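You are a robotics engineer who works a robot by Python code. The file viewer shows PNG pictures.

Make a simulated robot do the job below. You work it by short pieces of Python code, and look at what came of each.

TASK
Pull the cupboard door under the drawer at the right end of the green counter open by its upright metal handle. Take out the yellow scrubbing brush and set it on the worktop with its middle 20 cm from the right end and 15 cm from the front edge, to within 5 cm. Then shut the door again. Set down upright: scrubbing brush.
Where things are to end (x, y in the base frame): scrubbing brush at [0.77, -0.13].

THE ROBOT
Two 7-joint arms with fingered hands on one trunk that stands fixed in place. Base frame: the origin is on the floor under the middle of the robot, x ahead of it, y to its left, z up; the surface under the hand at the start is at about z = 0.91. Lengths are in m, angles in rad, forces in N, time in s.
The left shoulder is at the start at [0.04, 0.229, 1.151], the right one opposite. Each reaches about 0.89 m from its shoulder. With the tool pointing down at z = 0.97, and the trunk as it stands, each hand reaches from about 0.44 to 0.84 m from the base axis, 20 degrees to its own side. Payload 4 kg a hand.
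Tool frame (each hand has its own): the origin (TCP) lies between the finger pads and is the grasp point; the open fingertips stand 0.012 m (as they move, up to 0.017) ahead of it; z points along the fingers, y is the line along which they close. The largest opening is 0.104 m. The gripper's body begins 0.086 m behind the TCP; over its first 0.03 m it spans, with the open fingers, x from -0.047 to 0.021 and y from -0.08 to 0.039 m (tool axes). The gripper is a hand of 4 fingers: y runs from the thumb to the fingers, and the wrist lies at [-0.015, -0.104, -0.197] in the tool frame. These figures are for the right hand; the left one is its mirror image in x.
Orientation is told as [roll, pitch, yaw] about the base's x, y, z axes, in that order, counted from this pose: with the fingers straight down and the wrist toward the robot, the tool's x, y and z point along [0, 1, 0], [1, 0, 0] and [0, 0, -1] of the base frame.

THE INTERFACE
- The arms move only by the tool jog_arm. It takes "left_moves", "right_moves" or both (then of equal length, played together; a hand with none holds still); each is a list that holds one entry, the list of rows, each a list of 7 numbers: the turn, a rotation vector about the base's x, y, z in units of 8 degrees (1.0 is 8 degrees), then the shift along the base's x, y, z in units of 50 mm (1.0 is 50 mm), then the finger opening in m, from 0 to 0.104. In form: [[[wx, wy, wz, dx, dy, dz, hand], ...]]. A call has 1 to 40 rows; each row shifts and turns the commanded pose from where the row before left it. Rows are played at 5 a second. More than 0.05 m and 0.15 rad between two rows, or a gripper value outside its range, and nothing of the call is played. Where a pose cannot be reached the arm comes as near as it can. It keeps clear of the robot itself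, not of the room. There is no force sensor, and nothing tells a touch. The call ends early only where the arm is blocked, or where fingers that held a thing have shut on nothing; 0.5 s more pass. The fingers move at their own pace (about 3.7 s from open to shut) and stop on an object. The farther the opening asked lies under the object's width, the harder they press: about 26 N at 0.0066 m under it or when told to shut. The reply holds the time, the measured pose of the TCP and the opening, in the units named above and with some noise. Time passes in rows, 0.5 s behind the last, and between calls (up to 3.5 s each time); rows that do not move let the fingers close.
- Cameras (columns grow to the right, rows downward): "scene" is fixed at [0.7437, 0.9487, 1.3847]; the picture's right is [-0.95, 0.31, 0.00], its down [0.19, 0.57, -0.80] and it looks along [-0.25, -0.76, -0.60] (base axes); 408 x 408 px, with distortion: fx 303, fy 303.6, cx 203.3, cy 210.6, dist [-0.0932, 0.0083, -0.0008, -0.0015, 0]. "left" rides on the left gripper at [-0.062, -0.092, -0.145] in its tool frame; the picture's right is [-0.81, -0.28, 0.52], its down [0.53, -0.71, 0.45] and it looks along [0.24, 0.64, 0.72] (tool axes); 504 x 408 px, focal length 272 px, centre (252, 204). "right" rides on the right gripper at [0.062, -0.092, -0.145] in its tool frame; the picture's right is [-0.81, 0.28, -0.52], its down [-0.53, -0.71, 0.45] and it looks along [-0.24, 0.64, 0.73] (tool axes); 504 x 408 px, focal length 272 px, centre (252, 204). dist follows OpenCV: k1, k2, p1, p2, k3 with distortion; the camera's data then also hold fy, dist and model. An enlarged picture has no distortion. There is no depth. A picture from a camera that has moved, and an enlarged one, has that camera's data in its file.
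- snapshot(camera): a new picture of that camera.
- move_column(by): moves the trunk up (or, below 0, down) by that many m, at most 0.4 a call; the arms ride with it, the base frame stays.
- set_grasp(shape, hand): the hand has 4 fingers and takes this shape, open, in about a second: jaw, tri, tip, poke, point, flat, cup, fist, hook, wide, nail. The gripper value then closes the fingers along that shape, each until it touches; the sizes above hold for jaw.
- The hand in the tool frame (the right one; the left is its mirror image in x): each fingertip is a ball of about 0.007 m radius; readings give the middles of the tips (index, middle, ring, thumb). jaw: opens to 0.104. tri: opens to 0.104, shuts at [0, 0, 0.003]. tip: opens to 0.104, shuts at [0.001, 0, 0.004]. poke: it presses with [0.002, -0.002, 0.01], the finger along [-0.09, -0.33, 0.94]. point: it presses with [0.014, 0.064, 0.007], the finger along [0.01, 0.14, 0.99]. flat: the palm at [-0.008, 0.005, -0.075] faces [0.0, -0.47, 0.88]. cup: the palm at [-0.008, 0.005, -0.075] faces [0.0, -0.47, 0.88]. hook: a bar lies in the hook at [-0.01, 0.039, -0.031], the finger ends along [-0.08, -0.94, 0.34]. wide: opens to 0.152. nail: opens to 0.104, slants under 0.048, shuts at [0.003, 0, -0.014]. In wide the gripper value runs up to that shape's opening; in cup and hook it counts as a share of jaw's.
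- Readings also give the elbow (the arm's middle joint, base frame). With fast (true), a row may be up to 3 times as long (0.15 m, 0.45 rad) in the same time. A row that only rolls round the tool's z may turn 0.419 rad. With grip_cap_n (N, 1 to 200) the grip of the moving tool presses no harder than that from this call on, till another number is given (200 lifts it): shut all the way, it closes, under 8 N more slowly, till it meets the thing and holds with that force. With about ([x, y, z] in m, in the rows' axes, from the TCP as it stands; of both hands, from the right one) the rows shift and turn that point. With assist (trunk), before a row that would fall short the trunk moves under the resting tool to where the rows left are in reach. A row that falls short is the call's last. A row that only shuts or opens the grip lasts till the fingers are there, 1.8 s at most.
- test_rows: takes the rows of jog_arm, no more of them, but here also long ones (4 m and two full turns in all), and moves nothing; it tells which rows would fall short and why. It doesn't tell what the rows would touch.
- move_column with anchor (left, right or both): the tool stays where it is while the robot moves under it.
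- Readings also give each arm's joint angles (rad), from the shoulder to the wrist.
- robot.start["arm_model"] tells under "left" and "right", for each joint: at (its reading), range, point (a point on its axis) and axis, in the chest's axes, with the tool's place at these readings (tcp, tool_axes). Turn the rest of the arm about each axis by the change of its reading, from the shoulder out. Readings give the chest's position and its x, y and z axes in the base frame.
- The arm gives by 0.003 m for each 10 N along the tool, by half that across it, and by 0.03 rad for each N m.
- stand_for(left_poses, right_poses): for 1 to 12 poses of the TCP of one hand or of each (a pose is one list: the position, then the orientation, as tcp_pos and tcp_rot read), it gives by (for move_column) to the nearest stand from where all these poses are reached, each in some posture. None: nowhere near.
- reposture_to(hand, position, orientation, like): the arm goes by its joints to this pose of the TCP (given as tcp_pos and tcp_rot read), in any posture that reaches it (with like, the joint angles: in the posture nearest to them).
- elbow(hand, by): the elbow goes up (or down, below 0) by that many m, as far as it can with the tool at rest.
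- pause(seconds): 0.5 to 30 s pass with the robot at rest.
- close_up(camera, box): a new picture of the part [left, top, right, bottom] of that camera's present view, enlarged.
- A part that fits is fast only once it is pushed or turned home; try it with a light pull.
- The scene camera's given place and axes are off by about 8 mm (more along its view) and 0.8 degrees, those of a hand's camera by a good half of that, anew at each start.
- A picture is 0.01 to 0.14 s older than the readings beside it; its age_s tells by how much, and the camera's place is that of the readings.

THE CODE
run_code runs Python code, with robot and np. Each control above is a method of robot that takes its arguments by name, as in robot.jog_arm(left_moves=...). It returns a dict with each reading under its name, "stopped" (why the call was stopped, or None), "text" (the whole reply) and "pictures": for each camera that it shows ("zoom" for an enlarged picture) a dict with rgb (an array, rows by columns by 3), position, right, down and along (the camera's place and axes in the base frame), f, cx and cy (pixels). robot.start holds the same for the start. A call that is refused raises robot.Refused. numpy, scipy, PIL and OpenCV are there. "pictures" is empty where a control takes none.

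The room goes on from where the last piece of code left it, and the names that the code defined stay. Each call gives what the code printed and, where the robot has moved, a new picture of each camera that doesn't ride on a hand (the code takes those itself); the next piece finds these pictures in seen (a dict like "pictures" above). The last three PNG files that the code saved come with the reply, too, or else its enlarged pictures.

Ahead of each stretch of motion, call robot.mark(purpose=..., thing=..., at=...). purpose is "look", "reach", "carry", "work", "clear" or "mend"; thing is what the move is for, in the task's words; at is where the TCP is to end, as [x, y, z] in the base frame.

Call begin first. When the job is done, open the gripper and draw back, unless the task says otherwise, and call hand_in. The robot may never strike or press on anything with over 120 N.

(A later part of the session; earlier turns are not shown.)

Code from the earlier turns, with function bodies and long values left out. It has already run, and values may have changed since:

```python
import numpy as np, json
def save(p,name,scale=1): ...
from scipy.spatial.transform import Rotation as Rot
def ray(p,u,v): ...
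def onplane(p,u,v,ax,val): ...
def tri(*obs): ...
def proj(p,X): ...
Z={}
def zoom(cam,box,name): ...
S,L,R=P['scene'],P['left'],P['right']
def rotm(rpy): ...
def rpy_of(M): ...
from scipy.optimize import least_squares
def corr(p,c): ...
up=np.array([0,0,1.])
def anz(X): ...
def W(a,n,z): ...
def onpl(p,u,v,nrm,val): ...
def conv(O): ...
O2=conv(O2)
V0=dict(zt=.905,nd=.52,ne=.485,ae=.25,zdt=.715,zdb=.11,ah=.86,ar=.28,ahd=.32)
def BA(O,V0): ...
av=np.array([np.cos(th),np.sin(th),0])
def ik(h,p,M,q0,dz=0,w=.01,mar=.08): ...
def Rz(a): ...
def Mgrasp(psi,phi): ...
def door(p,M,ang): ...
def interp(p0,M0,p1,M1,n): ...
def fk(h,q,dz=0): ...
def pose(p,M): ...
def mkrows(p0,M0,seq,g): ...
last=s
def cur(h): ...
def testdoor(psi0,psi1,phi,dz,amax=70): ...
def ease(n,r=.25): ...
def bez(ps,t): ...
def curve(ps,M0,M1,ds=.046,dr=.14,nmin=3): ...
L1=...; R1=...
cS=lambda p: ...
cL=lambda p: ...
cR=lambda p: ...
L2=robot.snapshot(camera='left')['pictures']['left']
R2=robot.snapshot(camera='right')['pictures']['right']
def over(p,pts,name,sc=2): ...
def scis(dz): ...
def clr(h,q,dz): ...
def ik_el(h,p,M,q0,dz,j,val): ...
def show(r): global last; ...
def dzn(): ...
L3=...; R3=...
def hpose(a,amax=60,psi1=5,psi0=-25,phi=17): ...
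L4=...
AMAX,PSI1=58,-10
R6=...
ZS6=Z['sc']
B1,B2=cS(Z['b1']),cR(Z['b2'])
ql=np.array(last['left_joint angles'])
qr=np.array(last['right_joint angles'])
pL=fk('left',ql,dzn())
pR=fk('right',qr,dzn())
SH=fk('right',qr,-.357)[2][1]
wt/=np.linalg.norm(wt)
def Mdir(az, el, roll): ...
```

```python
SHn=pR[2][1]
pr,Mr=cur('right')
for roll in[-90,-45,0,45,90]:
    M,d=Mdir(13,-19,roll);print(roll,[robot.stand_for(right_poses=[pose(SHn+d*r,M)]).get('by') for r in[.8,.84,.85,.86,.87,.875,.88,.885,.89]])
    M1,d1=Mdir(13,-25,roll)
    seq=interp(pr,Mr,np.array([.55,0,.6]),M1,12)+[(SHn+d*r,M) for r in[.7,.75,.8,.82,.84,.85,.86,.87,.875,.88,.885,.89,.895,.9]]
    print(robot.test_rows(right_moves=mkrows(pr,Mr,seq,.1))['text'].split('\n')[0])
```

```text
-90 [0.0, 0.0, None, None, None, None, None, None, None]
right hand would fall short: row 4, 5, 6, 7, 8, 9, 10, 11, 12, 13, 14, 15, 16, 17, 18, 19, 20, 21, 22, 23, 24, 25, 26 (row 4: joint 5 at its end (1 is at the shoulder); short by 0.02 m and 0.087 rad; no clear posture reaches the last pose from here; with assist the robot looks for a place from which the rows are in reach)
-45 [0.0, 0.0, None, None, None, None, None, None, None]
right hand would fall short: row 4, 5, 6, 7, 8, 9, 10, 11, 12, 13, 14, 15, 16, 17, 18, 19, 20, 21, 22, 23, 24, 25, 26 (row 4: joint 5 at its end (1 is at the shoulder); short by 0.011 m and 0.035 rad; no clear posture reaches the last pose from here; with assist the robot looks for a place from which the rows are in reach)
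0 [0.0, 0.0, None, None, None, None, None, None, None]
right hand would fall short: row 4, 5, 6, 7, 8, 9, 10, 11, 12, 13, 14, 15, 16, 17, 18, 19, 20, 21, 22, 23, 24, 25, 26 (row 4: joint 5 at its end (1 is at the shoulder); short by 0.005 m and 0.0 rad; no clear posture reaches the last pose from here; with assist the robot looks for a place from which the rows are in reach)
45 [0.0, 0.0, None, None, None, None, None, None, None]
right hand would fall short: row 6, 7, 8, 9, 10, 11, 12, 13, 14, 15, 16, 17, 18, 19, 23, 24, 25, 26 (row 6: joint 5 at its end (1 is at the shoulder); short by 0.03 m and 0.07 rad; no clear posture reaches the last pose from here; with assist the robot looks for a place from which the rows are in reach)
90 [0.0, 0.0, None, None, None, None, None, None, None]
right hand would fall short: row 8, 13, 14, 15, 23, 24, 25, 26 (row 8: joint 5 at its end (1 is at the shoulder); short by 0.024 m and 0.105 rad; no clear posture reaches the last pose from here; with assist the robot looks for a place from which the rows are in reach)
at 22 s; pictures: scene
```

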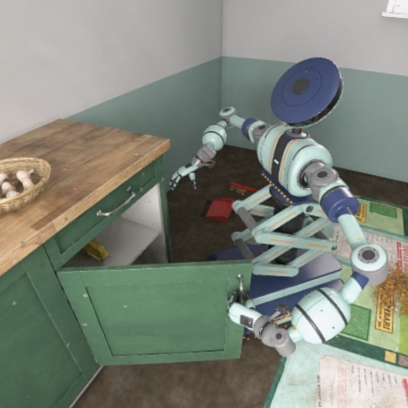

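```python
def cabdist(X):
    q=anz(X);out=9
    for lo,hi in[((.25,.524,0),(.27,1.08,.87)),((.27,.543,.1),(.29,1.08,.87)),((.27,.524,.722),(.86,1.08,.87)),((.29,.543,.705),(.84,1.08,.73)),((.249,.484,.868),(2.3,1.12,.908)),((.29,.557,.425),(.84,1.08,.445)),((.835,.543,.1),(.86,1.08,.87)),((.475,.478,.785),(.65,.53,.803))]:
        lo=np.array(lo);hi=np.array(hi);d=np.maximum(lo-q,q-hi);out=min(out,np.linalg.norm(np.maximum(d,0))+min(d.max(),0))
    return out
def spheres(q,dz,h='right'):
    p,M,pts=fk(h,q,dz);sp=[]
    for t,r in[(0,.035),(.25,.058),(.33,.068),(.42,.071),(.52,.068),(.6,.055),(.8,.03),(1,.05)]: sp.append((pts[4]+(pts[5]-pts[4])*t,r))
    sp+=[(pts[3],.06),(pts[6],.04),(p+M@np.array([.062,-.092,-.145]),.025),(p+M@np.array([-.015,-.04,-.115]),.04),(p+M@np.array([-.012,.01,-.08]),.035)]
    return sp
def cclr(q,dz): return np.array([cabdist(X)-r for X,r in spheres(q,dz)])
for az in[13,5]:
  M,_=Mdir(az,-19,90);_,d=Mdir(13,-19,90);M1,d1=Mdir(25,-25,90)
  pre_=interp(pr,Mr,np.array([.48,-.1,.58]),M1,12)+[(SHn+d1*.6,M1),(SHn+d1*.7,M1),(SHn+d1*.8,M1)]
  seq=pre_+[(SHn+d*r,M) for r in[.84,.85,.86,.865,.87,.874,.878,.882,.886,.89,.9]]
  print(robot.test_rows(right_moves=mkrows(pr,Mr,seq,.1))['text'].split('\n')[0])
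  for rr in[.885,.9,.92]:
    seq=pre_+[(SHn+d*r,M) for r in[.84,.85,.86,.87,rr]]
    print(rr,robot.test_rows(right_moves=mkrows(pr,Mr,seq,.1))['text'].split('\n')[0])
for q4 in[.035,.1,.15,.2,.25,.3,.35,.4,.5,.6]:
    qq=qr.copy();qq[3]=q4;p,_,pts=fk('right',qq);print(q4,np.linalg.norm(pts[5]-pts[1]),np.linalg.norm(p-pts[5]))
```

```text
right hand would fall short: row 10, 11, 12, 13, 14, 15, 16, 17, 18, 19, 20, 21, 22, 23, 24, 25, 26 (row 10: joint 5 at its end (1 is at the shoulder); short by 0.018 m and 0.105 rad; no clear posture reaches the last pose from here; with assist the robot looks for a place from which the rows are in reach)
0.885 right hand would fall short: row 10, 11, 12, 13, 14, 15, 16, 17, 18, 19, 20 (row 10: joint 5 at its end (1 is at the shoulder); short by 0.018 m and 0.105 rad; no clear posture reaches the last pose from here; with assist the robot looks for a place from which the rows are in reach)
0.9 right hand would fall short: row 10, 11, 12, 13, 14, 15, 16, 17, 18, 19, 20 (row 10: joint 5 at its end (1 is at the shoulder); short by 0.018 m and 0.105 rad; no clear posture reaches the last pose from here; with assist the robot looks for a place from which the rows are in reach)
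0.92 right hand would fall short: row 10, 11, 12, 13, 14, 15, 16, 17, 18, 19, 20 (row 10: joint 5 at its end (1 is at the shoulder); short by 0.018 m and 0.105 rad; no clear posture reaches the last pose from here; with assist the robot looks for a place from which the rows are in reach)
right hand would fall short: row 10, 11, 12, 13, 14, 15, 16, 17, 18, 19, 20, 21, 22, 23, 24, 25, 26 (row 10: joint 5 at its end (1 is at the shoulder); short by 0.018 m and 0.105 rad; no clear posture reaches the last pose from here; with assist the robot looks for a place from which the rows are in reach)
0.885 right hand would fall short: row 10, 11, 12, 13, 14, 15, 16, 17, 18, 19, 20 (row 10: joint 5 at its end (1 is at the shoulder); short by 0.018 m and 0.105 rad; no clear posture reaches the last pose from here; with assist the robot looks for a place from which the rows are in reach)
0.9 right hand would fall short: row 10, 11, 12, 13, 14, 15, 16, 17, 18, 19, 20 (row 10: joint 5 at its end (1 is at the shoulder); short by 0.018 m and 0.105 rad; no clear posture reaches the last pose from here; with assist the robot looks for a place from which the rows are in reach)
0.92 right hand would fall short: row 10, 11, 12, 13, 14, 15, 16, 17, 18, 19, 20 (row 10: joint 5 at its end (1 is at the shoulder); short by 0.018 m and 0.105 rad; no clear posture reaches the last pose from here; with assist the robot looks for a place from which the rows are in reach)
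0.035 0.6610747120325275 0.22365783505524042
0.1 0.6623310572856451 0.22365789817037607
0.15 0.6628224143130299 0.22365806610938785
0.2 0.6629003051168137 0.2236583352850041
0.25 0.6625646742126736 0.22365870235421756
0.3 0.6618157262009764 0.2236591630826047
0.35 0.6606539256829278 0.2236597123880676
0.4 0.6590799970232821 0.22366034439283183
0.5 0.6546999490601061 0.22366182937624557
0.6 0.6486865538478325 0.22366355753938508
at 22 s; pictures: scene
```

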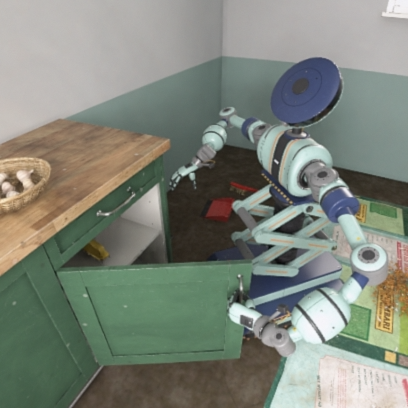

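```python
pl,Ml=cur('left');SHl=pL[2][1]
MY=np.diag([1,-1,1.]);MX=np.diag([-1,1,1.])
for roll in[0,-60,-90,70]:
 for az in[13,4]:
  M,_=Mdir(az,-19,roll);_,d=Mdir(12,-19,roll);M1,_=Mdir(0,-22,roll);_,d1=Mdir(18,-22,0)
  M=MY@M@MX;M1=MY@M1@MX;d=MY@d;d1=MY@d1
  pre_=[hpose(a,AMAX,PSI1) for a in[45,30,15]];pre_+=interp(*pre_[-1],SHl+d1*.65,M1,7)+[(SHl+d1*.72,M1),(SHl+d1*.8,M1)]
  rs=[.84,.85,.86,.865,.87,.873,.876,.879,.882,.885,.888,.891,.9]
  print(roll,az,robot.test_rows(left_moves=mkrows(pl,Ml,pre_+[(SHl+d*r,M) for r in rs],0.))['text'].split('\n')[0][:190])
  print('     ',robot.test_rows(left_moves=mkrows(pl,Ml,pre_+[(SHl+d*r,M) for r in rs[:5]+[.91]],0.))['text'].split('\n')[0][:190])
print(list(zip(range(13,40),rs)))
```

```text
0 13 left hand would fall short: row 20, 21, 22, 23, 24, 25 (row 20: the arm is stretched; short by 0.003 m and 0.0 rad; no clear posture reaches the last pose from here; with assist the robot lo
      left hand would fall short: row 18 (row 18: the arm is stretched; short by 0.037 m and 0.0 rad; no clear posture reaches the last pose from here; with assist the robot looks for a place from
0 4 left hand would fall short: row 19, 20, 21, 22, 23, 24, 25 (row 19: the arm is stretched; short by 0.003 m and 0.0 rad; no clear posture reaches the last pose from here; with assist the robo
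      left hand would fall short: row 18 (row 18: the arm is stretched; short by 0.038 m and 0.0 rad; no clear posture reaches the last pose from here; with assist the robot looks for a place from
-60 13 left hand would fall short: row 20, 21, 22, 23, 24, 25 (row 20: the arm is stretched; short by 0.006 m and 0.0 rad; no clear posture reaches the last pose from here; with assist the robot lo
      left hand would fall short: row 18 (row 18: the arm is stretched; short by 0.038 m and 0.0 rad; no clear posture reaches the last pose from here; with assist the robot looks for a place from
-60 4 left hand would fall short: row 19, 20, 21, 22, 23, 24, 25 (row 19: the arm is stretched; short by 0.003 m and 0.0 rad; no clear posture reaches the last pose from here; with assist the robo
      left hand would fall short: row 18 (row 18: the arm is stretched; short by 0.037 m and 0.0 rad; no clear posture reaches the last pose from here; with assist the robot looks for a place from
-90 13 left hand would fall short: row 20, 21, 22, 23, 24, 25 (row 20: the arm is stretched; short by 0.004 m and 0.0 rad; no clear posture reaches the last pose from here; with assist the robot lo
      left hand would fall short: row 18 (row 18: the arm is stretched; short by 0.037 m and 0.0 rad; no clear posture reaches the last pose from here; with assist the robot looks for a place from
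-90 4 left hand would fall short: row 19, 20, 21, 22, 23, 24, 25 (row 19: the arm is stretched; short by 0.003 m and 0.0 rad; no clear posture reaches the last pose from here; with assist the robo
      left hand would fall short: row 18 (row 18: the arm is stretched; short by 0.037 m and 0.0 rad; no clear posture reaches the last pose from here; with assist the robot looks for a place from
70 13 left hand would fall short: row 20, 21, 22, 23, 24, 25 (row 20: the arm is stretched; short by 0.004 m and 0.0 rad; no clear posture reaches the last pose from here; with assist the robot lo
      left hand would fall short: row 18 (row 18: the arm is stretched; short by 0.036 m and 0.0 rad; no clear posture reaches the last pose from here; with assist the robot looks for a place from
70 4 left hand would fall short: row 19, 20, 21, 22, 23, 24, 25 (row 19: the arm is stretched; short by 0.004 m and 0.0 rad; no clear posture reaches the last pose from here; with assist the robo
      left hand would fall short: row 18 (row 18: the arm is stretched; short by 0.038 m and 0.0 rad; no clear posture reaches the last pose from here; with assist the robot looks for a place from
[(13, 0.84), (14, 0.85), (15, 0.86), (16, 0.865), (17, 0.87), (18, 0.873), (19, 0.876), (20, 0.879), (21, 0.882), (22, 0.885), (23, 0.888), (24, 0.891), (25, 0.9)]
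at 22 s; pictures: scene
```

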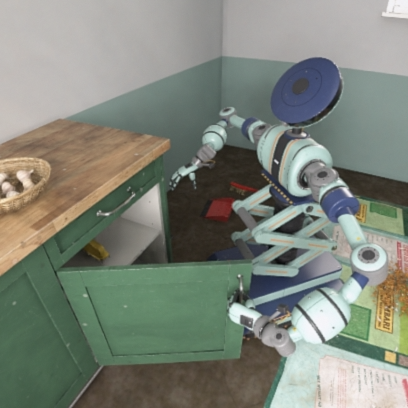

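```python
def swivel(q,dz,h='right'):
    pts=fk(h,q,dz)[2];d=pts[5]-pts[1];d/=np.linalg.norm(d);e=pts[3]-pts[1];r=np.cross(d,up);r/=np.linalg.norm(r);dn=np.cross(d,r)
    return np.degrees(np.arctan2(e@r,e@dn))
def ik_sw(p,M,q0,dz,sw):
    def r(q):
        pp,MM,pts=fk('right',q,dz);return np.r_[pp-p,.3*Rot.from_matrix(MM@M.T).as_rotvec(),.0005*(q-q0),.002*(swivel(q,dz)-sw)]
    o=least_squares(r,q0,xtol=1e-6,ftol=1e-6);return o.x,np.linalg.norm(o.fun[:6])
def Mhs(az,pitch,roll=0):
    a,b=np.radians([az,pitch]);z=np.array([np.cos(a)*np.cos(b),np.sin(a)*np.cos(b),-np.sin(b)]);y=np.array([np.sin(a),-np.cos(a),0])
    return Rot.from_rotvec(z*np.radians(roll)).as_matrix()@np.array([np.cross(y,z),y,z]).T
WR=np.array([-.015,-.104,-.197])
def wdist(p,M,sh=None): return np.linalg.norm(p+M@WR-(SH if sh is None else sh))
G=W(.564,.662,.496);qB=np.array([1.,-.2,-.3,.6,-.6,-.4,2.])
for az,pi in[(33,28),(28,28),(33,20)]:
    M=Mhs(az,pi);p=G-.036*M[:,1]-.006*M[:,2];print(az,pi,p,wdist(p,M))
    for back in[0,.04]:
      for sw in[-10,15,40]:
        q,e=ik_sw(p-back*M[:,2],M,qB,-.357,sw);print('  ',back,sw,q.round(2),round(e,4),cclr(q,-.357).round(3).min(),cclr(q,-.357).argmin(),round(clr('right',q,-.357),3))
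M=Mhs(30,28)
for pe in[[.52,-.03,.57],[.6,-.03,.57],[.68,-.03,.57],[.75,-.04,.55]]:
  for sw in[10,30,50]:
    q,e=ik_sw(np.array(pe),M,qB,dzn(),sw);print(pe,sw,q.round(2),round(e,4),cclr(q,dzn()).round(3).min(),round(clr('right',q,dzn()),3))
```

```text
33 28 [ 0.8436 -0.0324  0.4988] 0.6500163176131162
   0 -10 [ 0.94 -0.3  -0.02  0.58 -0.96 -0.51  2.14] 0.0 0.038 3 0.059
   0 15 [ 0.97 -0.18 -0.43  0.58 -0.69 -0.61  2.31] 0.0 0.023 3 0.07
   0 40 [ 1.04 -0.09 -0.84  0.58 -0.42 -0.68  2.49] 0.0 0.008 3 0.091
   0.04 -10 [ 0.76 -0.28 -0.06  0.98 -0.7  -0.65  1.83] 0.0 0.038 4 0.004
   0.04 15 [ 0.81 -0.09 -0.44  0.98 -0.52 -0.78  2.1 ] 0.0 0.018 4 0.041
   0.04 40 [ 0.92  0.07 -0.83  0.98 -0.32 -0.86  2.36] 0.0 -0.002 4 0.09
28 28 [ 0.846  -0.0304  0.4988] 0.6581640123423026
   0 -10 [ 1.02 -0.32 -0.01  0.43 -1.19 -0.57  2.41] 0.0 0.046 12 0.079
   0 15 [ 1.04 -0.24 -0.43  0.43 -0.83 -0.65  2.5 ] 0.0 0.039 3 0.085
   0 40 [ 1.09 -0.17 -0.85  0.43 -0.5  -0.71  2.62] 0.0 0.028 3 0.097
   0.04 -10 [ 0.78 -0.31 -0.08  0.92 -0.87 -0.71  2.02] 0.0 0.054 10 0.011
   0.04 15 [ 0.83 -0.13 -0.47  0.92 -0.63 -0.84  2.23] 0.0 0.034 4 0.04
   0.04 40 [ 0.95  0.01 -0.86  0.92 -0.39 -0.94  2.46] 0.0 0.012 3 0.084
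33 20 [ 0.8433 -0.0326  0.4981] 0.6507213475268102
   0 -10 [ 0.9  -0.29 -0.03  0.57 -1.21 -0.4   2.46] 0.0 0.034 12 0.049
   0 15 [ 0.93 -0.17 -0.44  0.57 -0.92 -0.51  2.61] 0.0 0.023 3 0.06
   0 40 [ 1.   -0.08 -0.85  0.57 -0.65 -0.6   2.78] 0.0 0.008 3 0.082
   0.04 -10 [ 0.7  -0.26 -0.07  0.98 -0.81 -0.5   2.03] 0.0 0.04 4 -0.011
   0.04 15 [ 0.76 -0.08 -0.45  0.98 -0.67 -0.64  2.32] 0.0 0.02 4 0.032
   0.04 40 [ 0.87  0.08 -0.84  0.98 -0.5  -0.76  2.59] 0.0 0.001 4 0.083
[0.52, -0.03, 0.57] 10 [ 0.17  0.07 -0.75  2.14 -0.75 -1.41  2.04] 0.0 0.107 -0.058
[0.52, -0.03, 0.57] 30 [ 0.4   0.26 -0.98  2.14 -0.62 -1.61  2.29] 0.0 0.107 -0.036
[0.52, -0.03, 0.57] 50 [ 0.68  0.39 -1.26  2.14 -0.44 -1.77  2.56] 0.0 0.107 -0.005
[0.6, -0.03, 0.57] 10 [ 0.31 -0.01 -0.63  1.91 -0.66 -1.29  2.01] 0.0 0.065 -0.026
[0.6, -0.03, 0.57] 30 [ 0.49  0.19 -0.86  1.91 -0.53 -1.45  2.26] 0.0 0.065 0.02
[0.6, -0.03, 0.57] 50 [ 0.73  0.34 -1.14  1.91 -0.35 -1.58  2.53] 0.0 0.065 0.045
[0.68, -0.03, 0.57] 10 [ 0.47 -0.07 -0.53  1.63 -0.61 -1.15  2.01] 0.0 0.065 -0.008
[0.68, -0.03, 0.57] 30 [ 0.62  0.12 -0.78  1.63 -0.46 -1.29  2.25] 0.0 0.065 0.05
[0.68, -0.03, 0.57] 50 [ 0.82  0.27 -1.07  1.63 -0.29 -1.39  2.5 ] 0.0 0.065 0.103
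[0.75, -0.04, 0.55] 10 [ 0.61 -0.11 -0.45  1.31 -0.61 -0.97  2.06] 0.0 0.065 0.002
[0.75, -0.04, 0.55] 30 [ 0.72  0.06 -0.73  1.31 -0.45 -1.08  2.29] 0.0 0.05 0.061
[0.75, -0.04, 0.55] 50 [ 0.88  0.19 -1.04  1.31 -0.28 -1.16  2.51] 0.0 0.03 0.112
at 22 s; pictures: none, as the robot has not moved
```

```python
HANDP=np.array([[.006,.059,.003],[-.028,.06,0],[0,-.06,.002],[.012,.06,-.035],[-.035,.06,-.04],[.015,.03,-.07],[-.04,.03,-.07]])
def hclr(q,dz):
    p,M,_=fk('right',q,dz);return min(cabdist(p+M@h)-.012 for h in HANDP)
def simrep(q0,q1,dz):
    p0=fk('right',q0,dz)[0];p1=fk('right',q1,dz)[0];dev=0;zmin=9;c=9;c2=9;c3=9;tr=[]
    for t in np.linspace(0,1,31):
        q=q0+(q1-q0)*t;p=fk('right',q,dz)[0];u=np.clip((p-p0)@(p1-p0)/np.sum((p1-p0)**2),0,1)
        dev=max(dev,np.linalg.norm(p-p0-u*(p1-p0)));zmin=min(zmin,p[2]);c=min(c,hclr(q,dz));c2=min(c2,cclr(q,dz).min());c3=min(c3,clr('right',q,dz));tr.append(p)
    return np.round([dev,zmin-min(p0[2],p1[2]),c,c2,c3],3),np.array(tr)
for pe,az,pi in[([.66,-.02,.58],30,28),([.58,.05,.56],30,28),([.55,.10,.56],40,28),([.50,.08,.56],40,35),([.5,.1,.56],55,28),([.45,.05,.56],60,35),([.42,-.02,.56],60,35)]:
    for sw in[40,60]:
        q1,e=ik_sw(np.array(pe),Mhs(az,pi),np.array([.6,.2,-.9,1.7,-.5,-1.2,2.2]),dzn(),sw);o,tr=simrep(qr,q1,dzn());print(pe,az,pi,sw,q1.round(2),o)
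print(tr[::3])
```

```text
[0.66, -0.02, 0.58] 30 28 40 [ 0.7   0.2  -0.95  1.7  -0.39 -1.42  2.37] [ 0.196 -0.002 -0.026  0.007  0.072]
[0.66, -0.02, 0.58] 30 28 60 [ 0.94  0.31 -1.25  1.7  -0.2  -1.49  2.63] [ 0.168 -0.003 -0.017  0.009  0.105]
[0.58, 0.05, 0.56] 30 28 40 [ 0.67  0.11 -1.15  1.78 -0.51 -1.62  2.49] [ 0.178 -0.001  0.044  0.051  0.018]
[0.58, 0.05, 0.56] 30 28 60 [ 0.92  0.18 -1.42  1.78 -0.27 -1.73  2.75] [ 0.162 -0.002  0.047  0.051  0.05 ]
[0.55, 0.1, 0.56] 40 28 40 [ 0.66  0.09 -1.21  1.82 -0.48 -1.54  2.45] [ 0.16  -0.003  0.05   0.061  0.005]
[0.55, 0.1, 0.56] 40 28 60 [ 0.92  0.15 -1.47  1.82 -0.27 -1.65  2.71] [ 0.149 -0.002  0.052  0.059  0.035]
[0.5, 0.08, 0.56] 40 35 40 [ 0.65  0.12 -1.25  1.99 -0.42 -1.75  2.35] [ 0.184 -0.002  0.058  0.084 -0.009]
[0.5, 0.08, 0.56] 40 35 60 [ 0.92  0.18 -1.5   1.99 -0.18 -1.84  2.65] [ 0.174 -0.002  0.059  0.08   0.023]
[0.5, 0.1, 0.56] 55 28 40 [ 0.58  0.23 -1.2   2.03 -0.39 -1.37  2.31] [ 0.148 -0.004  0.062  0.088 -0.021]
[0.5, 0.1, 0.56] 55 28 60 [ 0.87  0.3  -1.48  2.03 -0.26 -1.47  2.6 ] [ 0.138 -0.004  0.063  0.087  0.01 ]
[0.45, 0.05, 0.56] 60 35 40 [ 0.5   0.38 -1.15  2.27 -0.27 -1.45  2.12] [ 0.172 -0.003  0.072  0.111 -0.028]
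[0.45, 0.05, 0.56] 60 35 60 [ 0.82  0.46 -1.45  2.28 -0.17 -1.52  2.44] [ 0.16  -0.002  0.073  0.112  0.004]
[0.42, -0.02, 0.56] 60 35 40 [ 0.31  0.56 -1.    2.46 -0.26 -1.37  2.05] [ 0.174 -0.004  0.08   0.121 -0.01 ]
[0.42, -0.02, 0.56] 60 35 60 [ 0.67  0.69 -1.36  2.46 -0.23 -1.45  2.39] [ 0.158 -0.003  0.081  0.124  0.007]
[[ 0.4284 -0.3293  0.5629]
 [ 0.4022 -0.2134  0.5621]
 [ 0.3771 -0.1235  0.5994]
 [ 0.3688 -0.0685  0.6525]
 [ 0.3804 -0.0439  0.697 ]
 [ 0.4041 -0.0371  0.7173]
 [ 0.428  -0.0358  0.7112]
 [ 0.4435 -0.0329  0.6858]
 [ 0.4478 -0.0274  0.6493]
 [ 0.4404 -0.022   0.6066]
 [ 0.42   -0.02    0.56  ]]
at 22 s; pictures: none, as the robot has not moved
```

```python
pe=np.array([.585,.045,.58]);ME=Mhs(33,28)
q1,e=ik_sw(pe,ME,np.array([.6,.2,-.9,1.7,-.5,-1.2,2.2]),dzn(),50);o,tr=simrep(qr,q1,dzn());print(q1,o)
assert o[0]<.19 and o[2]>.035 and o[3]>.035
robot.mark(purpose='reach',thing='yellow scrubbing brush',at=[.844,-.032,.499])
show(robot.reposture_to(hand='right',position=[float(v) for v in pe],orientation=[float(v) for v in rpy_of(ME)],like=[float(v) for v in q1]))
R7=robot.snapshot(camera='right')['pictures']['right'];st7=last
BP=[W(.5417,.648,.446),W(.5843,.6546,.446),G,W(.558,.71,.52)]
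over(cR(R7),BP,'R7.png')
uv=proj(cR(R7),W(.558,.70,.485));print(uv)
zoom('right',[int(uv[0]-50),int(uv[1]-40),int(uv[0]+50),int(uv[1]+41)],'b3');save(Z['b3'],'b3.png',2)
```

```text
[ 0.8036  0.1871 -1.2421  1.8329 -0.3534 -1.6455  2.55  ] [ 0.17  -0.004  0.043  0.052  0.048]
stopped None t 28.1 trunk [-0.031, 0.476] [0.0122, -0.0032, 0.8269]
left [0.4427, 0.3962, 0.6055] [-1.275, 0.003, -0.385] 0.0002 q [1.126, 1.377, -1.56, 1.293, -0.098, 1.302, 2.557] elbow [0.1276, 0.562, 0.7856]
right [0.5838, 0.0443, 0.579] [1.084, 0.003, -0.992] 0.1039 q [0.902, 0.215, -1.351, 1.831, -0.271, -1.674, 2.658] elbow [0.3149, -0.2745, 0.6193]
[237.2694 165.5687]
b3 (408, 504, 3) {'position': array([0.4525, 0.0669, 0.7019]), 'right': array([-0.5479, -0.6869, -0.4774]), 'down': array([-0.2608,  0.6825, -0.6828]), 'along': array([ 0.7948, -0.2496, -0.5531]), 'f': 1368.4, 'cx': 327.6, 'cy': 397.9, 'age_s': 0.053}
at 28 s; pictures: scene, R7.png, b3.png
```

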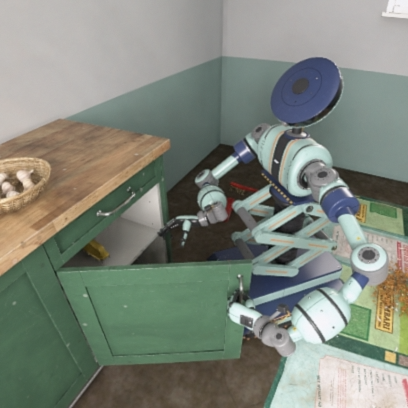

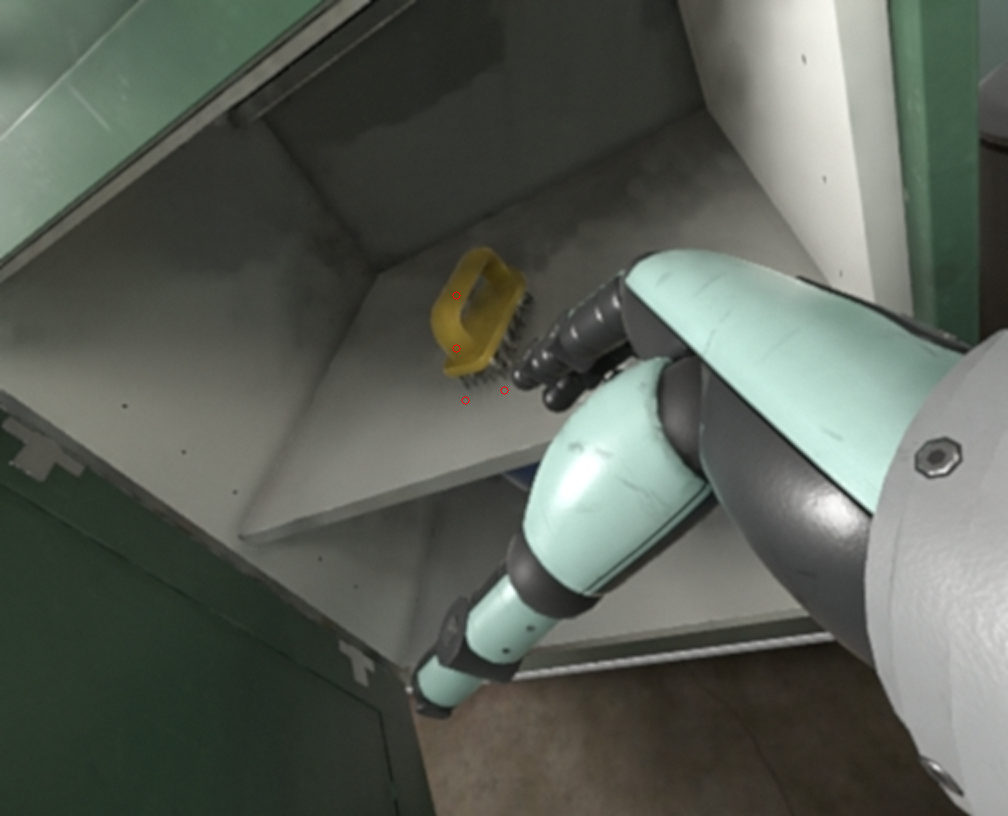

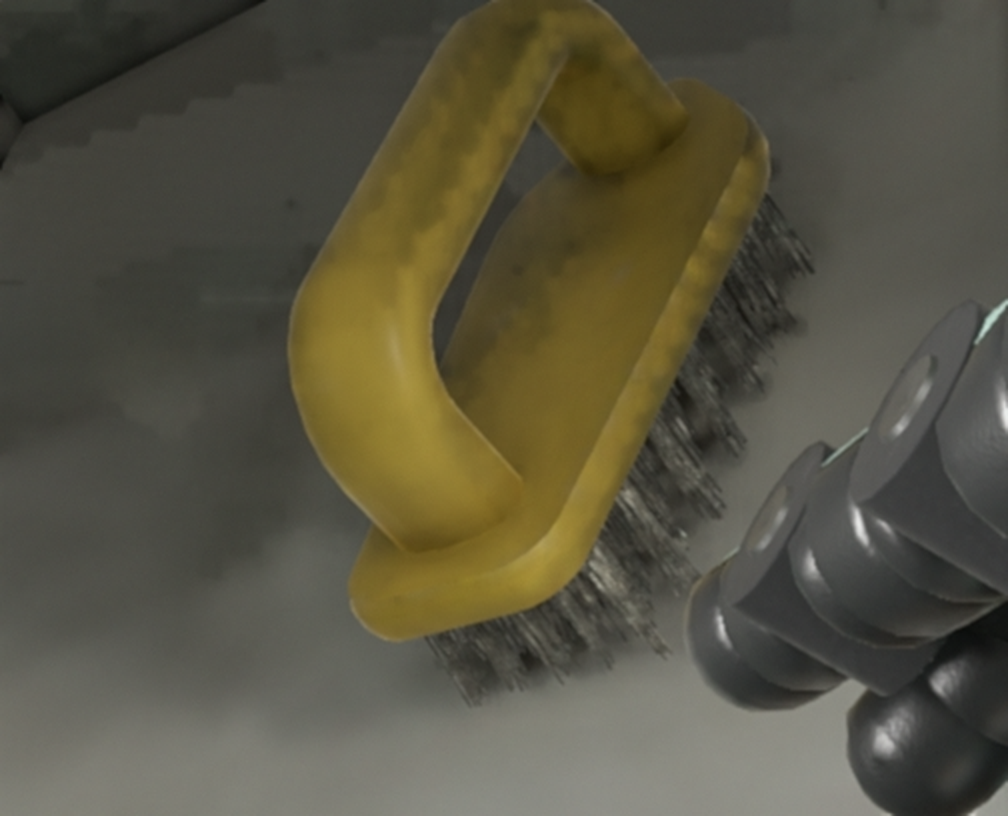

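```python
O3={k:v for k,v in O2.items() if k!='dbr'}
O3['corner']=(O2['corner'][0]+[('L',L1,626/2,732/2),('R',R1,191/2,63/2),('L',L2,803/2,640/2)],O2['corner'][1])
O3['h1']=([('S',Z['a'],205,212),('L',L1,339/2,777/2),('R',R1,165/2,360/2),('R',R2,188/2,283/2),('L',L3,729/2,459/2),('L',L4,666/2,378/2)],{1:'nd',0:'ahd'})
O3['h2']=([('S',Z['a'],221,352),('R',R1,140/2,452/2),('R',R2,154/2,399/2),('R',R3,235/2,113/2)],{1:'nd',0:'ahd'})
O3['dtr']=([('S',Z['a'],223,124),('L',L1,402/2,809/2),('L',L3,917/2,440/2),('L',L4,908/2,339/2),('R',R2,226/2,254/2)],{1:'nd',2:'zdt',0:'ar'})
O3['foot']=([('S',Z['e'],378.5,137),('R',Z['c'],200,266),('R',R1,97/2,680/2),('R',R3,124/2,601/2)],{})
O3['bFR']=([('S',Z['b1'],569/2,490/2),('R',Z['b2'],495/2,510/2),('R',Z['b3'],667/2,657/2)],{})
O3['bFL']=([('S',Z['b1'],477/2,558/2),('R',Z['b2'],452/2,362/2),('R',Z['b3'],472/2,706/2)],{})
O3['sh1']=([('S',ZS6,504/2,360/2)],{1:'ns',2:'zs'})
O3['sh2']=([('S',Z['b1'],768/2,572/2)],{1:'ns',2:'zs'})
O3['sh3']=([('R',Z['b2'],12/2,778/2)],{1:'ns',2:'zs'})
O3['sh4']=([('R',R7,240/2,537/2)],{1:'ns',2:'zs'})
O3['sh5']=([('R',R7,545/2,441/2)],{1:'ns',2:'zs'})
C2,th2,V2,XS2=BA(O3,dict(V0,ns=.557,zs=.443));print(C2)
```

```text
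corner [ 0.5187 -0.1611  0.9089] [0.2522 0.481  0.9089] 0.6
spot1 [ 0.6631 -0.0661  0.9095] [0.4215 0.5161 0.9095] 0.7
spot2 [0.8738 0.1016 0.9092] [0.6891 0.5468 0.9092] 0.1
spot3 [ 0.9092 -0.038   0.9093] [0.6152 0.6705 0.9093] 0.4
plank [0.9872 0.2571 0.9095] [0.8792 0.5173 0.9095] 0.8
dbl [0.9741 0.2396 0.724 ] [0.8576 0.5205 0.724 ] 0.6
ds1 [0.9307 0.1967 0.6113] [0.7966 0.52   0.6113] 0.2
ds2 [0.9604 0.2265 0.4521] [0.8387 0.5199 0.4521] 0.4
ds4 [1.0218 0.2879 0.4216] [0.9255 0.5201 0.4216] 0.1
dbot [0.9744 0.2402 0.1562] [0.8582 0.5201 0.1562] 0.5
ds3 [0.8556 0.1102 0.538 ] [0.6823 0.5279 0.538 ] 0.3
dhb [0.8243 0.0893 0.7956] [0.6454 0.5205 0.7956] 0.0
dtr [ 0.5616 -0.1739  0.7238] [0.2735 0.5204 0.7238] 0.6
dt2 [ 0.7224 -0.0126  0.7242] [0.5012 0.5203 0.7242] 0.4
db2 [ 0.679  -0.0556  0.1562] [0.4402 0.52   0.1562] 0.2
e1 [0.7821 0.1032 0.9091] [0.6254 0.4808 0.9091] 0.1
e2 [0.9843 0.3056 0.9093] [0.9115 0.481  0.9093] 0.1
e3 [1.974  1.2979 0.9092] [2.313  0.4809 0.9092] 0.5
e4 [1.0014 0.3237 0.9092] [0.9364 0.4803 0.9092] 0.7
e5 [0.764  0.0838 0.9093] [0.5989 0.4817 0.9093] 0.8
e6 [ 0.9181 -0.5605  0.9093] [0.2516 1.0458 0.9093] 1.2
e7 [1.0519 0.3736 0.9091] [1.0074 0.4808 0.9091] 0.2
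e8 [ 0.952  -0.5938  0.9092] [0.252  1.0933 0.9092] 0.2
h1 [ 0.5854 -0.1492  0.6691] [0.3078 0.5198 0.6691] 1.1
h2 [ 0.5853 -0.1491  0.5401] [0.3078 0.5197 0.5401] 0.5
hb [ 0.556  -0.12    0.6057] [0.3077 0.4784 0.6057] 0.6
foot [ 0.5468 -0.1894  0.0025] [0.2521 0.5208 0.0025] 1.6
bFR [ 0.8407 -0.0707  0.448 ] [0.5437 0.6452 0.448 ] 0.1
bFL [ 0.8748 -0.0454  0.4486] [0.5857 0.6514 0.4486] 0.4
sh1 [ 0.598  -0.1823  0.4482] [0.2933 0.5521 0.4482] 0.1
sh2 [ 0.7751 -0.0046  0.4481] [0.5442 0.552  0.4481] 0.2
sh3 [ 0.6988 -0.0815  0.4483] [0.4359 0.5523 0.4483] 0.1
sh4 [0.9785 0.199  0.4482] [0.832  0.5522 0.4482] 0.2
sh5 [ 0.745  -0.035   0.4482] [0.5014 0.5522 0.4482] 0.0
cost 17.203034042375364 214 th 45.06926431158499 0.17140444462682972
{'zt': (np.float64(0.9092), np.float64(0.0017)), 'nd': (np.float64(0.5201), np.float64(0.0023)), 'ne': (np.float64(0.4809), np.float64(0.0026)), 'ae': (np.float64(0.2519), np.float64(0.0024)), 'zdt': (np.float64(0.724), np.float64(0.0018)), 'zdb': (np.float64(0.1562), np.float64(0.0054)), 'ah': (np.float64(0.8579), np.float64(0.0029)), 'ar': (np.float64(0.2735), np.float64(0.0025)), 'ahd': (np.float64(0.3078), np.float64(0.0024)), 'ns': (np.float64(0.5522), np.float64(0.0045)), 'zs': (np.float64(0.4482), np.float64(0.0056))}
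{'S': array([-0.0033,  0.0033,  0.002 ,  0.0167,  0.0003,  0.0087]), 'L': array([0.0028, 0.0036, 0.0022, 0.0098, 0.0043, 0.0064]), 'R': array([ 0.0016,  0.0018, -0.0031, -0.0021, -0.002 ,  0.011 ])}
at 28 s; pictures: none, as the robot has not moved
```

```python
C=C2;ZSH=.448
B1,B2,B3=cS(Z['b1']),cR(Z['b2']),cR(Z['b3'])
archpts=[(B1,[(372,277),(420,310),(465,340),(495,375),(508,410),(512,440),(443,465),(438,430),(410,388),(360,352),(315,324)]),
(B2,[(567,5),(552,55),(546,120),(540,190)]),
(B3,[(460,20),(420,80),(370,170),(320,255),(292,315),(292,380),(320,455),(365,515),(400,545),(520,480),(480,432),(442,378),(432,325),(455,270),(495,195),(532,122),(545,133),(575,165),(600,8),(640,55),(685,108)])]
platepts=[(B1,[(447,521),(350,466),(250,405),(236,388),(470,524),(510,500),(553,468),(553,440),(525,415)]),
(B2,[(535,139),(480,125),(452,148),(446,185),(468,280),(510,325),(555,349)]),
(B3,[(370,532),(349,590),(365,628),(400,641),(470,622),(540,602),(580,568),(620,490),(690,350),(760,205),(770,160),(745,112),(690,80),(555,172),(510,215),(475,285),(448,355)])]
def bloc(X,b): return (X-np.array([b[0],b[1],ZSH]))@Rz(b[2])
def sd_plate(Q,b):
    L_,W_,rc,z0,z1=b[3:8];e=.003
    q=np.abs(Q[...,:2])-np.array([L_/2-rc,W_/2-rc]);d2=np.linalg.norm(np.maximum(q,0),axis=-1)+np.minimum(q.max(-1),0)-rc+e
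    dz=np.abs(Q[...,2]-(z0+z1)/2)-(z1-z0)/2+e
    return np.hypot(np.maximum(d2,0),np.maximum(dz,0))+np.minimum(np.maximum(d2,dz),0)-e
def sd_arch(Q,b):
    hs,H,rb,hw,ht,rr=b[8:14]
    q=np.stack([np.abs(Q[...,0])-(hs-rb),Q[...,2]-(H-rb)],-1);d=np.linalg.norm(np.maximum(q,0),axis=-1)+np.minimum(q.max(-1),0)-rb
    u=np.abs(d)-ht+rr;v=np.abs(Q[...,1])-hw+rr
    return np.maximum(np.hypot(np.maximum(u,0),np.maximum(v,0))+np.minimum(np.maximum(u,v),0)-rr,b[7]-.003-Q[...,2])
c0=np.array([.897,-.103,.49])
def samp(lst):
    out=[]
    for p,uvs in lst:
        for u,v in uvs:
            o,d=ray(p,u/2,v/2);out.append(o+d*((c0-o)@d+np.linspace(-.1,.1,800))[:,None])
    return np.array(out)
SA,SP=samp(archpts),samp(platepts)
b0=np.array([.897,-.103,np.radians(-52),.135,.055,.012,.022,.034,.048,.07,.022,.014,.006,.005])
o=least_squares(lambda b:np.r_[sd_arch(bloc(SA,b),b).min(1),sd_plate(bloc(SP,b),b).min(1),.02*(b-b0)*(np.arange(14)!=2)]*1000,b0,x_scale=.01,loss='soft_l1',f_scale=.5)
BR=o.x;print(dict(zip('x y yaw L W rc z0 z1 hs H rb hw ht rr'.split(),BR.round(4))),np.degrees(BR[2]));print(o.fun.round(1))
bax=Rz(BR[2])[:,0];bc=np.array([BR[0],BR[1],ZSH])
for h in[.045,.05,.055]:
    G=bc-bax*BR[8]+up*h;print(G,np.linalg.norm(G-SH))
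```

```text
{'x': np.float64(0.9028), 'y': np.float64(-0.1117), 'yaw': np.float64(-0.9332), 'L': np.float64(0.1598), 'W': np.float64(0.0522), 'rc': np.float64(0.017), 'z0': np.float64(0.0236), 'z1': np.float64(0.034), 'hs': np.float64(0.0634), 'H': np.float64(0.073), 'rb': np.float64(0.0181), 'hw': np.float64(0.0125), 'ht': np.float64(0.004), 'rr': np.float64(-0.0057)} -53.46866852367824
[ 1.7  0.5 -0.1 -0.2 -0.5 -1.6  1.2 -0.  -0.8 -2.  -2.3  2.6  2.5  1.1 -0.5 -0.5 -0.3 -0.   0.6  0.4  0.2  0.  -0.2 -1.5  0.9  0.1 -0.5 -0.3  0.3
  0.9  1.   0.2 -1.1 -2.  -0.8  1.  -0.2  0.4  0.8 -1.7  0.9 -0.1  1.1 -0.2 -1.1  0.6  0.8  0.2 -0.5  0.  -0.3 -1.3 -0.6 -0.6  0.2 -0.3 -0.6  0.1
 -0.4 -0.3  3.2  6.7  5.7 -0.5  0.5 -3.8 -0.1  0.6 -0.3  0.1 -0.2 -0.   0.5 -0.1  0.1  0.   0.   0.3  0.1 -0.1 -0.  -0.  -0.2]
[ 0.865  -0.0608  0.493 ] 0.8840768084358642
[ 0.865  -0.0608  0.498 ] 0.8823927561671124
[ 0.865  -0.0608  0.503 ] 0.8807338695986675
at 28 s; pictures: none, as the robot has not moved
```

```python
def sd_plate(Q,b):
    L_,W_,rc,z0,z1=b[3:8];e=.003;w=W_/2-b[14]*np.minimum((2*Q[...,0]/L_)**2,1.2)
    q=np.stack([np.abs(Q[...,0])-L_/2+rc,np.abs(Q[...,1])-w+rc],-1);d2=np.linalg.norm(np.maximum(q,0),axis=-1)+np.minimum(q.max(-1),0)-rc+e
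    dz=np.abs(Q[...,2]-(z0+z1)/2)-(z1-z0)/2+e
    return np.hypot(np.maximum(d2,0),np.maximum(dz,0))+np.minimum(np.maximum(d2,dz),0)-e
def fitbrush():
    SA,SP=samp(archpts),samp(platepts)
    b0=np.array([.9,-.108,np.radians(-52),.15,.06,.012,.022,.034,.058,.07,.022,.014,.006,.005,.004])
    lo=np.full(15,-np.inf);lo[13]=.003
    o=least_squares(lambda b:np.r_[sd_arch(bloc(SA,b),b).min(1),sd_plate(bloc(SP,b),b).min(1),.02*(b-b0)*(np.arange(15)!=2),3*max(b[13]-b[12],0)]*1000,b0,x_scale=.01,loss='soft_l1',f_scale=.7,bounds=(lo,np.inf))
    b=o.x;print({k:float(v) for k,v in zip('x y yaw L W rc z0 z1 hs H rb hw ht rr barrel'.split(),b.round(4))},np.degrees(b[2]));print(o.fun.round(1));return b
BR=fitbrush();bax=Rz(BR[2])[:,0];bc=np.array([BR[0],BR[1],ZSH]);print(bc-bax*BR[8])
robot.mark(purpose='reach',thing='yellow scrubbing brush',at=[.844,-.032,.499])
show(robot.move_column(by=-.031,anchor='left'))
show(robot.set_grasp(shape='tip',hand='right'));print(last['right_fingertips'],last['left_fingertips'],last['left_shape'])
R8=robot.snapshot(camera='right')['pictures']['right'];st8=last;save(R8,'R8.png',2)
zoom('scene',[150,185,225,260],'sc');save(Z['sc'],'sc.png',2)
uv=proj(cR(R8),bc+up*.04);zoom('right',[int(uv[0]-55),int(uv[1]-44),int(uv[0]+55),int(uv[1]+45)],'b4');save(Z['b4'],'b4.png',2)
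```

```text
{'x': 0.8997, 'y': -0.1106, 'yaw': -0.9657, 'L': 0.154, 'W': 0.0583, 'rc': 0.0108, 'z0': 0.0237, 'z1': 0.0347, 'hs': 0.0594, 'H': 0.0733, 'rb': 0.0146, 'hw': 0.0129, 'ht': 0.0088, 'rr': 0.0087, 'barrel': 0.0068} -55.33203868237689
[ 0.9  0.1 -0.1  0.2  0.4 -1.   1.3 -0.4 -0.1 -1.1 -0.8  1.7  1.6 -0.1 -2.1 -1.3 -0.2 -0.3  0.1  0.1  0.2  0.7  0.6 -1.2  1.1  0.1 -0.1  0.2 -0.4
 -0.   0.1  0.6 -1.1 -2.5 -0.8  1.6  0.3 -0.9  2.9  1.9  0.9  0.1  0.7  0.  -1.4  0.2  0.   0.1 -0.4 -0.2 -0.4 -0.8 -1.1 -0.6  0.1 -0.3 -0.5 -0.1
 -0.1 -0.6  0.1  3.8  3.7 -1.1  2.2 -2.   1.2  0.2 -1.5 -0.  -0.1 -0.   0.1 -0.  -0.   0.   0.   0.   0.1 -0.1 -0.   0.1  0.1  0.1  0. ]
[ 0.8659 -0.0617  0.448 ]
stopped None t 29.4 trunk [0.0, 0.507] [0.0109, -0.003, 0.7978]
left [0.4428, 0.3968, 0.6051] [-1.275, 0.003, -0.385] 0.0002 q [1.223, 1.412, -1.6, 1.337, -0.112, 1.3, 2.618] elbow [0.1174, 0.5652, 0.7674]
right [0.5858, 0.0445, 0.5511] [1.085, 0.0, -0.989] 0.1039 q [0.904, 0.215, -1.351, 1.831, -0.269, -1.674, 2.658] elbow [0.3169, -0.2744, 0.5913]
stopped None t 30.2 trunk [0.0, 0.507] [0.0109, -0.003, 0.7977]
left [0.4428, 0.3968, 0.6049] [-1.273, 0.004, -0.386] 0.0002 q [1.223, 1.41, -1.6, 1.337, -0.112, 1.3, 2.618] elbow [0.1174, 0.5652, 0.7674]
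right [0.5856, 0.0444, 0.5506] [1.084, 0.0, -0.991] 0.0989 q [0.904, 0.215, -1.351, 1.831, -0.269, -1.674, 2.658] elbow [0.3169, -0.2744, 0.5913]
[[-0.0002, 0.0572, 0.0034], [-0.0085, -0.0034, -0.0458], [-0.0249, -0.0062, -0.0517], [-0.0002, -0.0591, 0.0013]] [[-0.0055, 0.0019, 0.003], [0.0103, -0.0016, 0.0025], [0.0268, 0.0031, -0.0023], [0.0011, -0.0027, 0.0011]] jaw
sc (408, 408, 3) {'position': array([0.7437, 0.9487, 1.3847]), 'right': array([-0.9499,  0.3126,  0.    ]), 'down': array([ 0.1882,  0.572 , -0.7984]), 'along': array([-0.2496, -0.7584, -0.6021]), 'f': 1639.6, 'cx': 289.8, 'cy': 139.1, 'age_s': 0.107}
b4 (408, 504, 3) {'position': array([0.4519, 0.0676, 0.6741]), 'right': array([-0.5493, -0.6881, -0.4742]), 'down': array([-0.2612,  0.6803, -0.6847]), 'along': array([ 0.7937, -0.2523, -0.5535]), 'f': 1244.7, 'cx': 343.6, 'cy': 481.2, 'age_s': 0.034}
at 30 s; pictures: scene, R8.png, sc.png, b4.png
```

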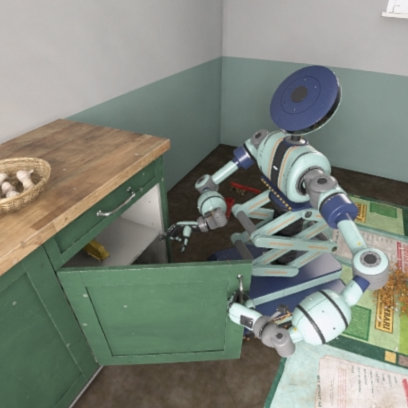

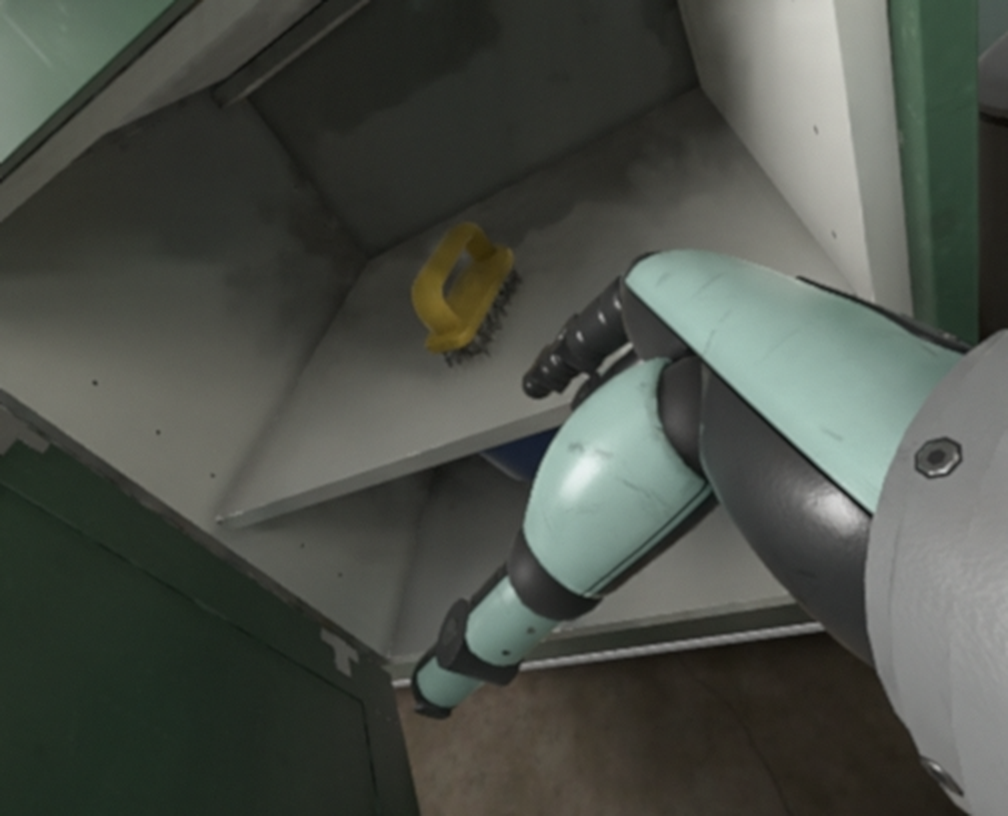

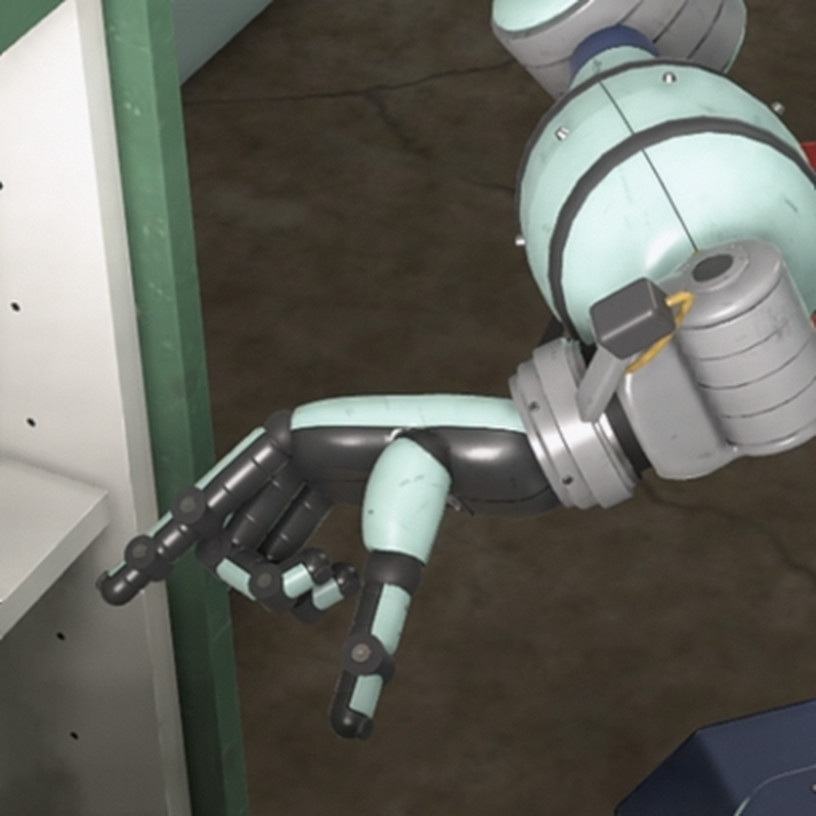

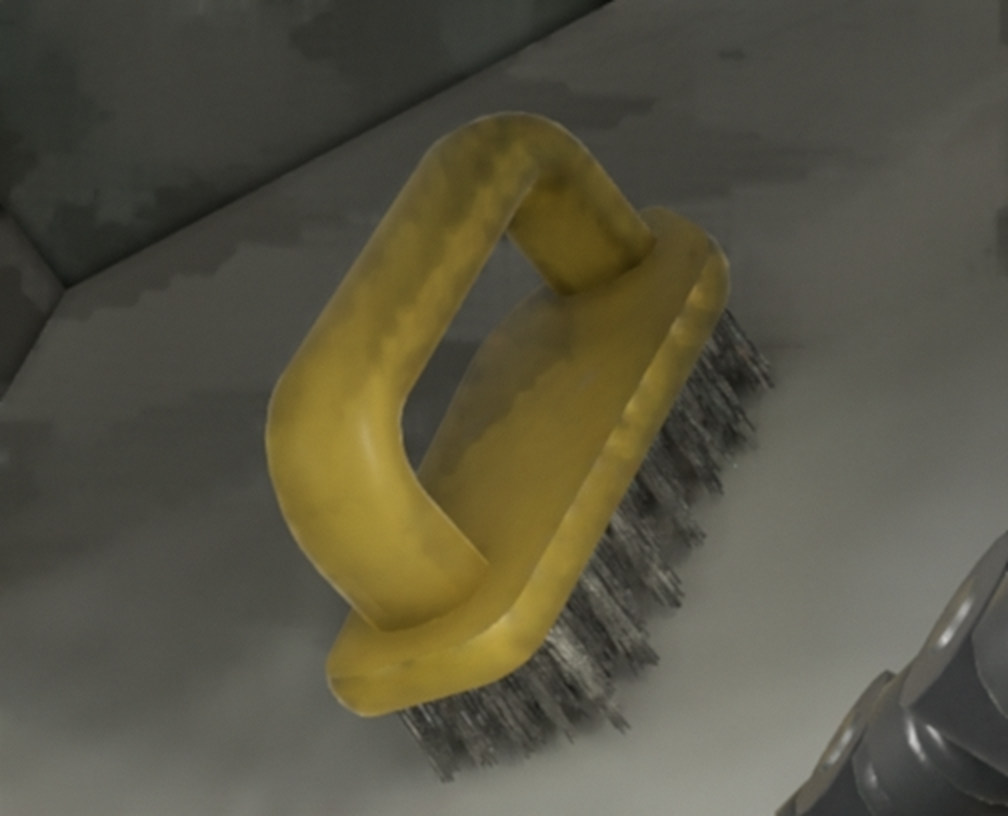

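```python
pr,Mr=cur('right');ZZ=cS(Z['sc'])
for nm,uv,x in[('iMCP',(280,432),.006),('iPIP',(192,512),.002),('iDIP',(145,560),0),('itip',(115,588),0),('mPIP',(214,553),-.011),('mDIP',(268,590),-.01),('mtip',(312,565),-.0085),('rDIP',(305,605),-.026),('rtip',(343,578),-.025),('ttip',(350,720),0)]:
    X=onpl(ZZ,uv[0]/2,uv[1]/2,Mr[:,0],pr@Mr[:,0]+x);print(nm,Mr.T@(X-pr))
qr=np.array(last['right_joint angles']);pf,_,pts=fk('right',qr,dzn());print(pf-pr,pts[1],swivel(qr,dzn()))
SH=pts[1]
G=bc-bax*BR[8]+up*.047
for az,pi in[(33,28),(33,33),(36,30)]:
  M=Mhs(az,pi)
  for dep in[-.004,0.]:
    p=G-.035*M[:,1]+dep*M[:,2]
    seq=curve([pr,p-.04*M[:,2]],Mr,M)+[(p,M)]
    print(az,pi,dep,p,round(wdist(p,M),4),robot.test_rows(right_moves=mkrows(pr,Mr,seq,.104))['text'].split('\n')[0][:150])
```

```text
iMCP [ 0.006   0.0353 -0.0792]
iPIP [ 0.002   0.0499 -0.0363]
iDIP [ 0.      0.0561 -0.0116]
itip [0.     0.0599 0.0034]
mPIP [-0.011   0.0394 -0.029 ]
mDIP [-0.01    0.0088 -0.0264]
mtip [-0.0085 -0.002  -0.0426]
rDIP [-0.026   0.0014 -0.0312]
rtip [-0.025  -0.0064 -0.0473]
ttip [ 0.     -0.0592  0.0027]
[-0.0007  0.0015  0.0002] [ 0.0512 -0.2316  0.7954] 57.760203858416716
33 28 -0.004 [ 0.8439 -0.0342  0.4969] 0.6512 every row is in reach
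33 28 0.0 [ 0.8468 -0.0323  0.495 ] 0.655 every row is in reach
33 33 -0.004 [ 0.844  -0.0342  0.4972] 0.6532 every row is in reach
33 33 0.0 [ 0.8468 -0.0323  0.495 ] 0.6569 every row is in reach
36 30 -0.004 [ 0.8425 -0.0354  0.497 ] 0.6479 every row is in reach
36 30 0.0 [ 0.8453 -0.0334  0.495 ] 0.6516 every row is in reach
at 30 s; pictures: scene
```

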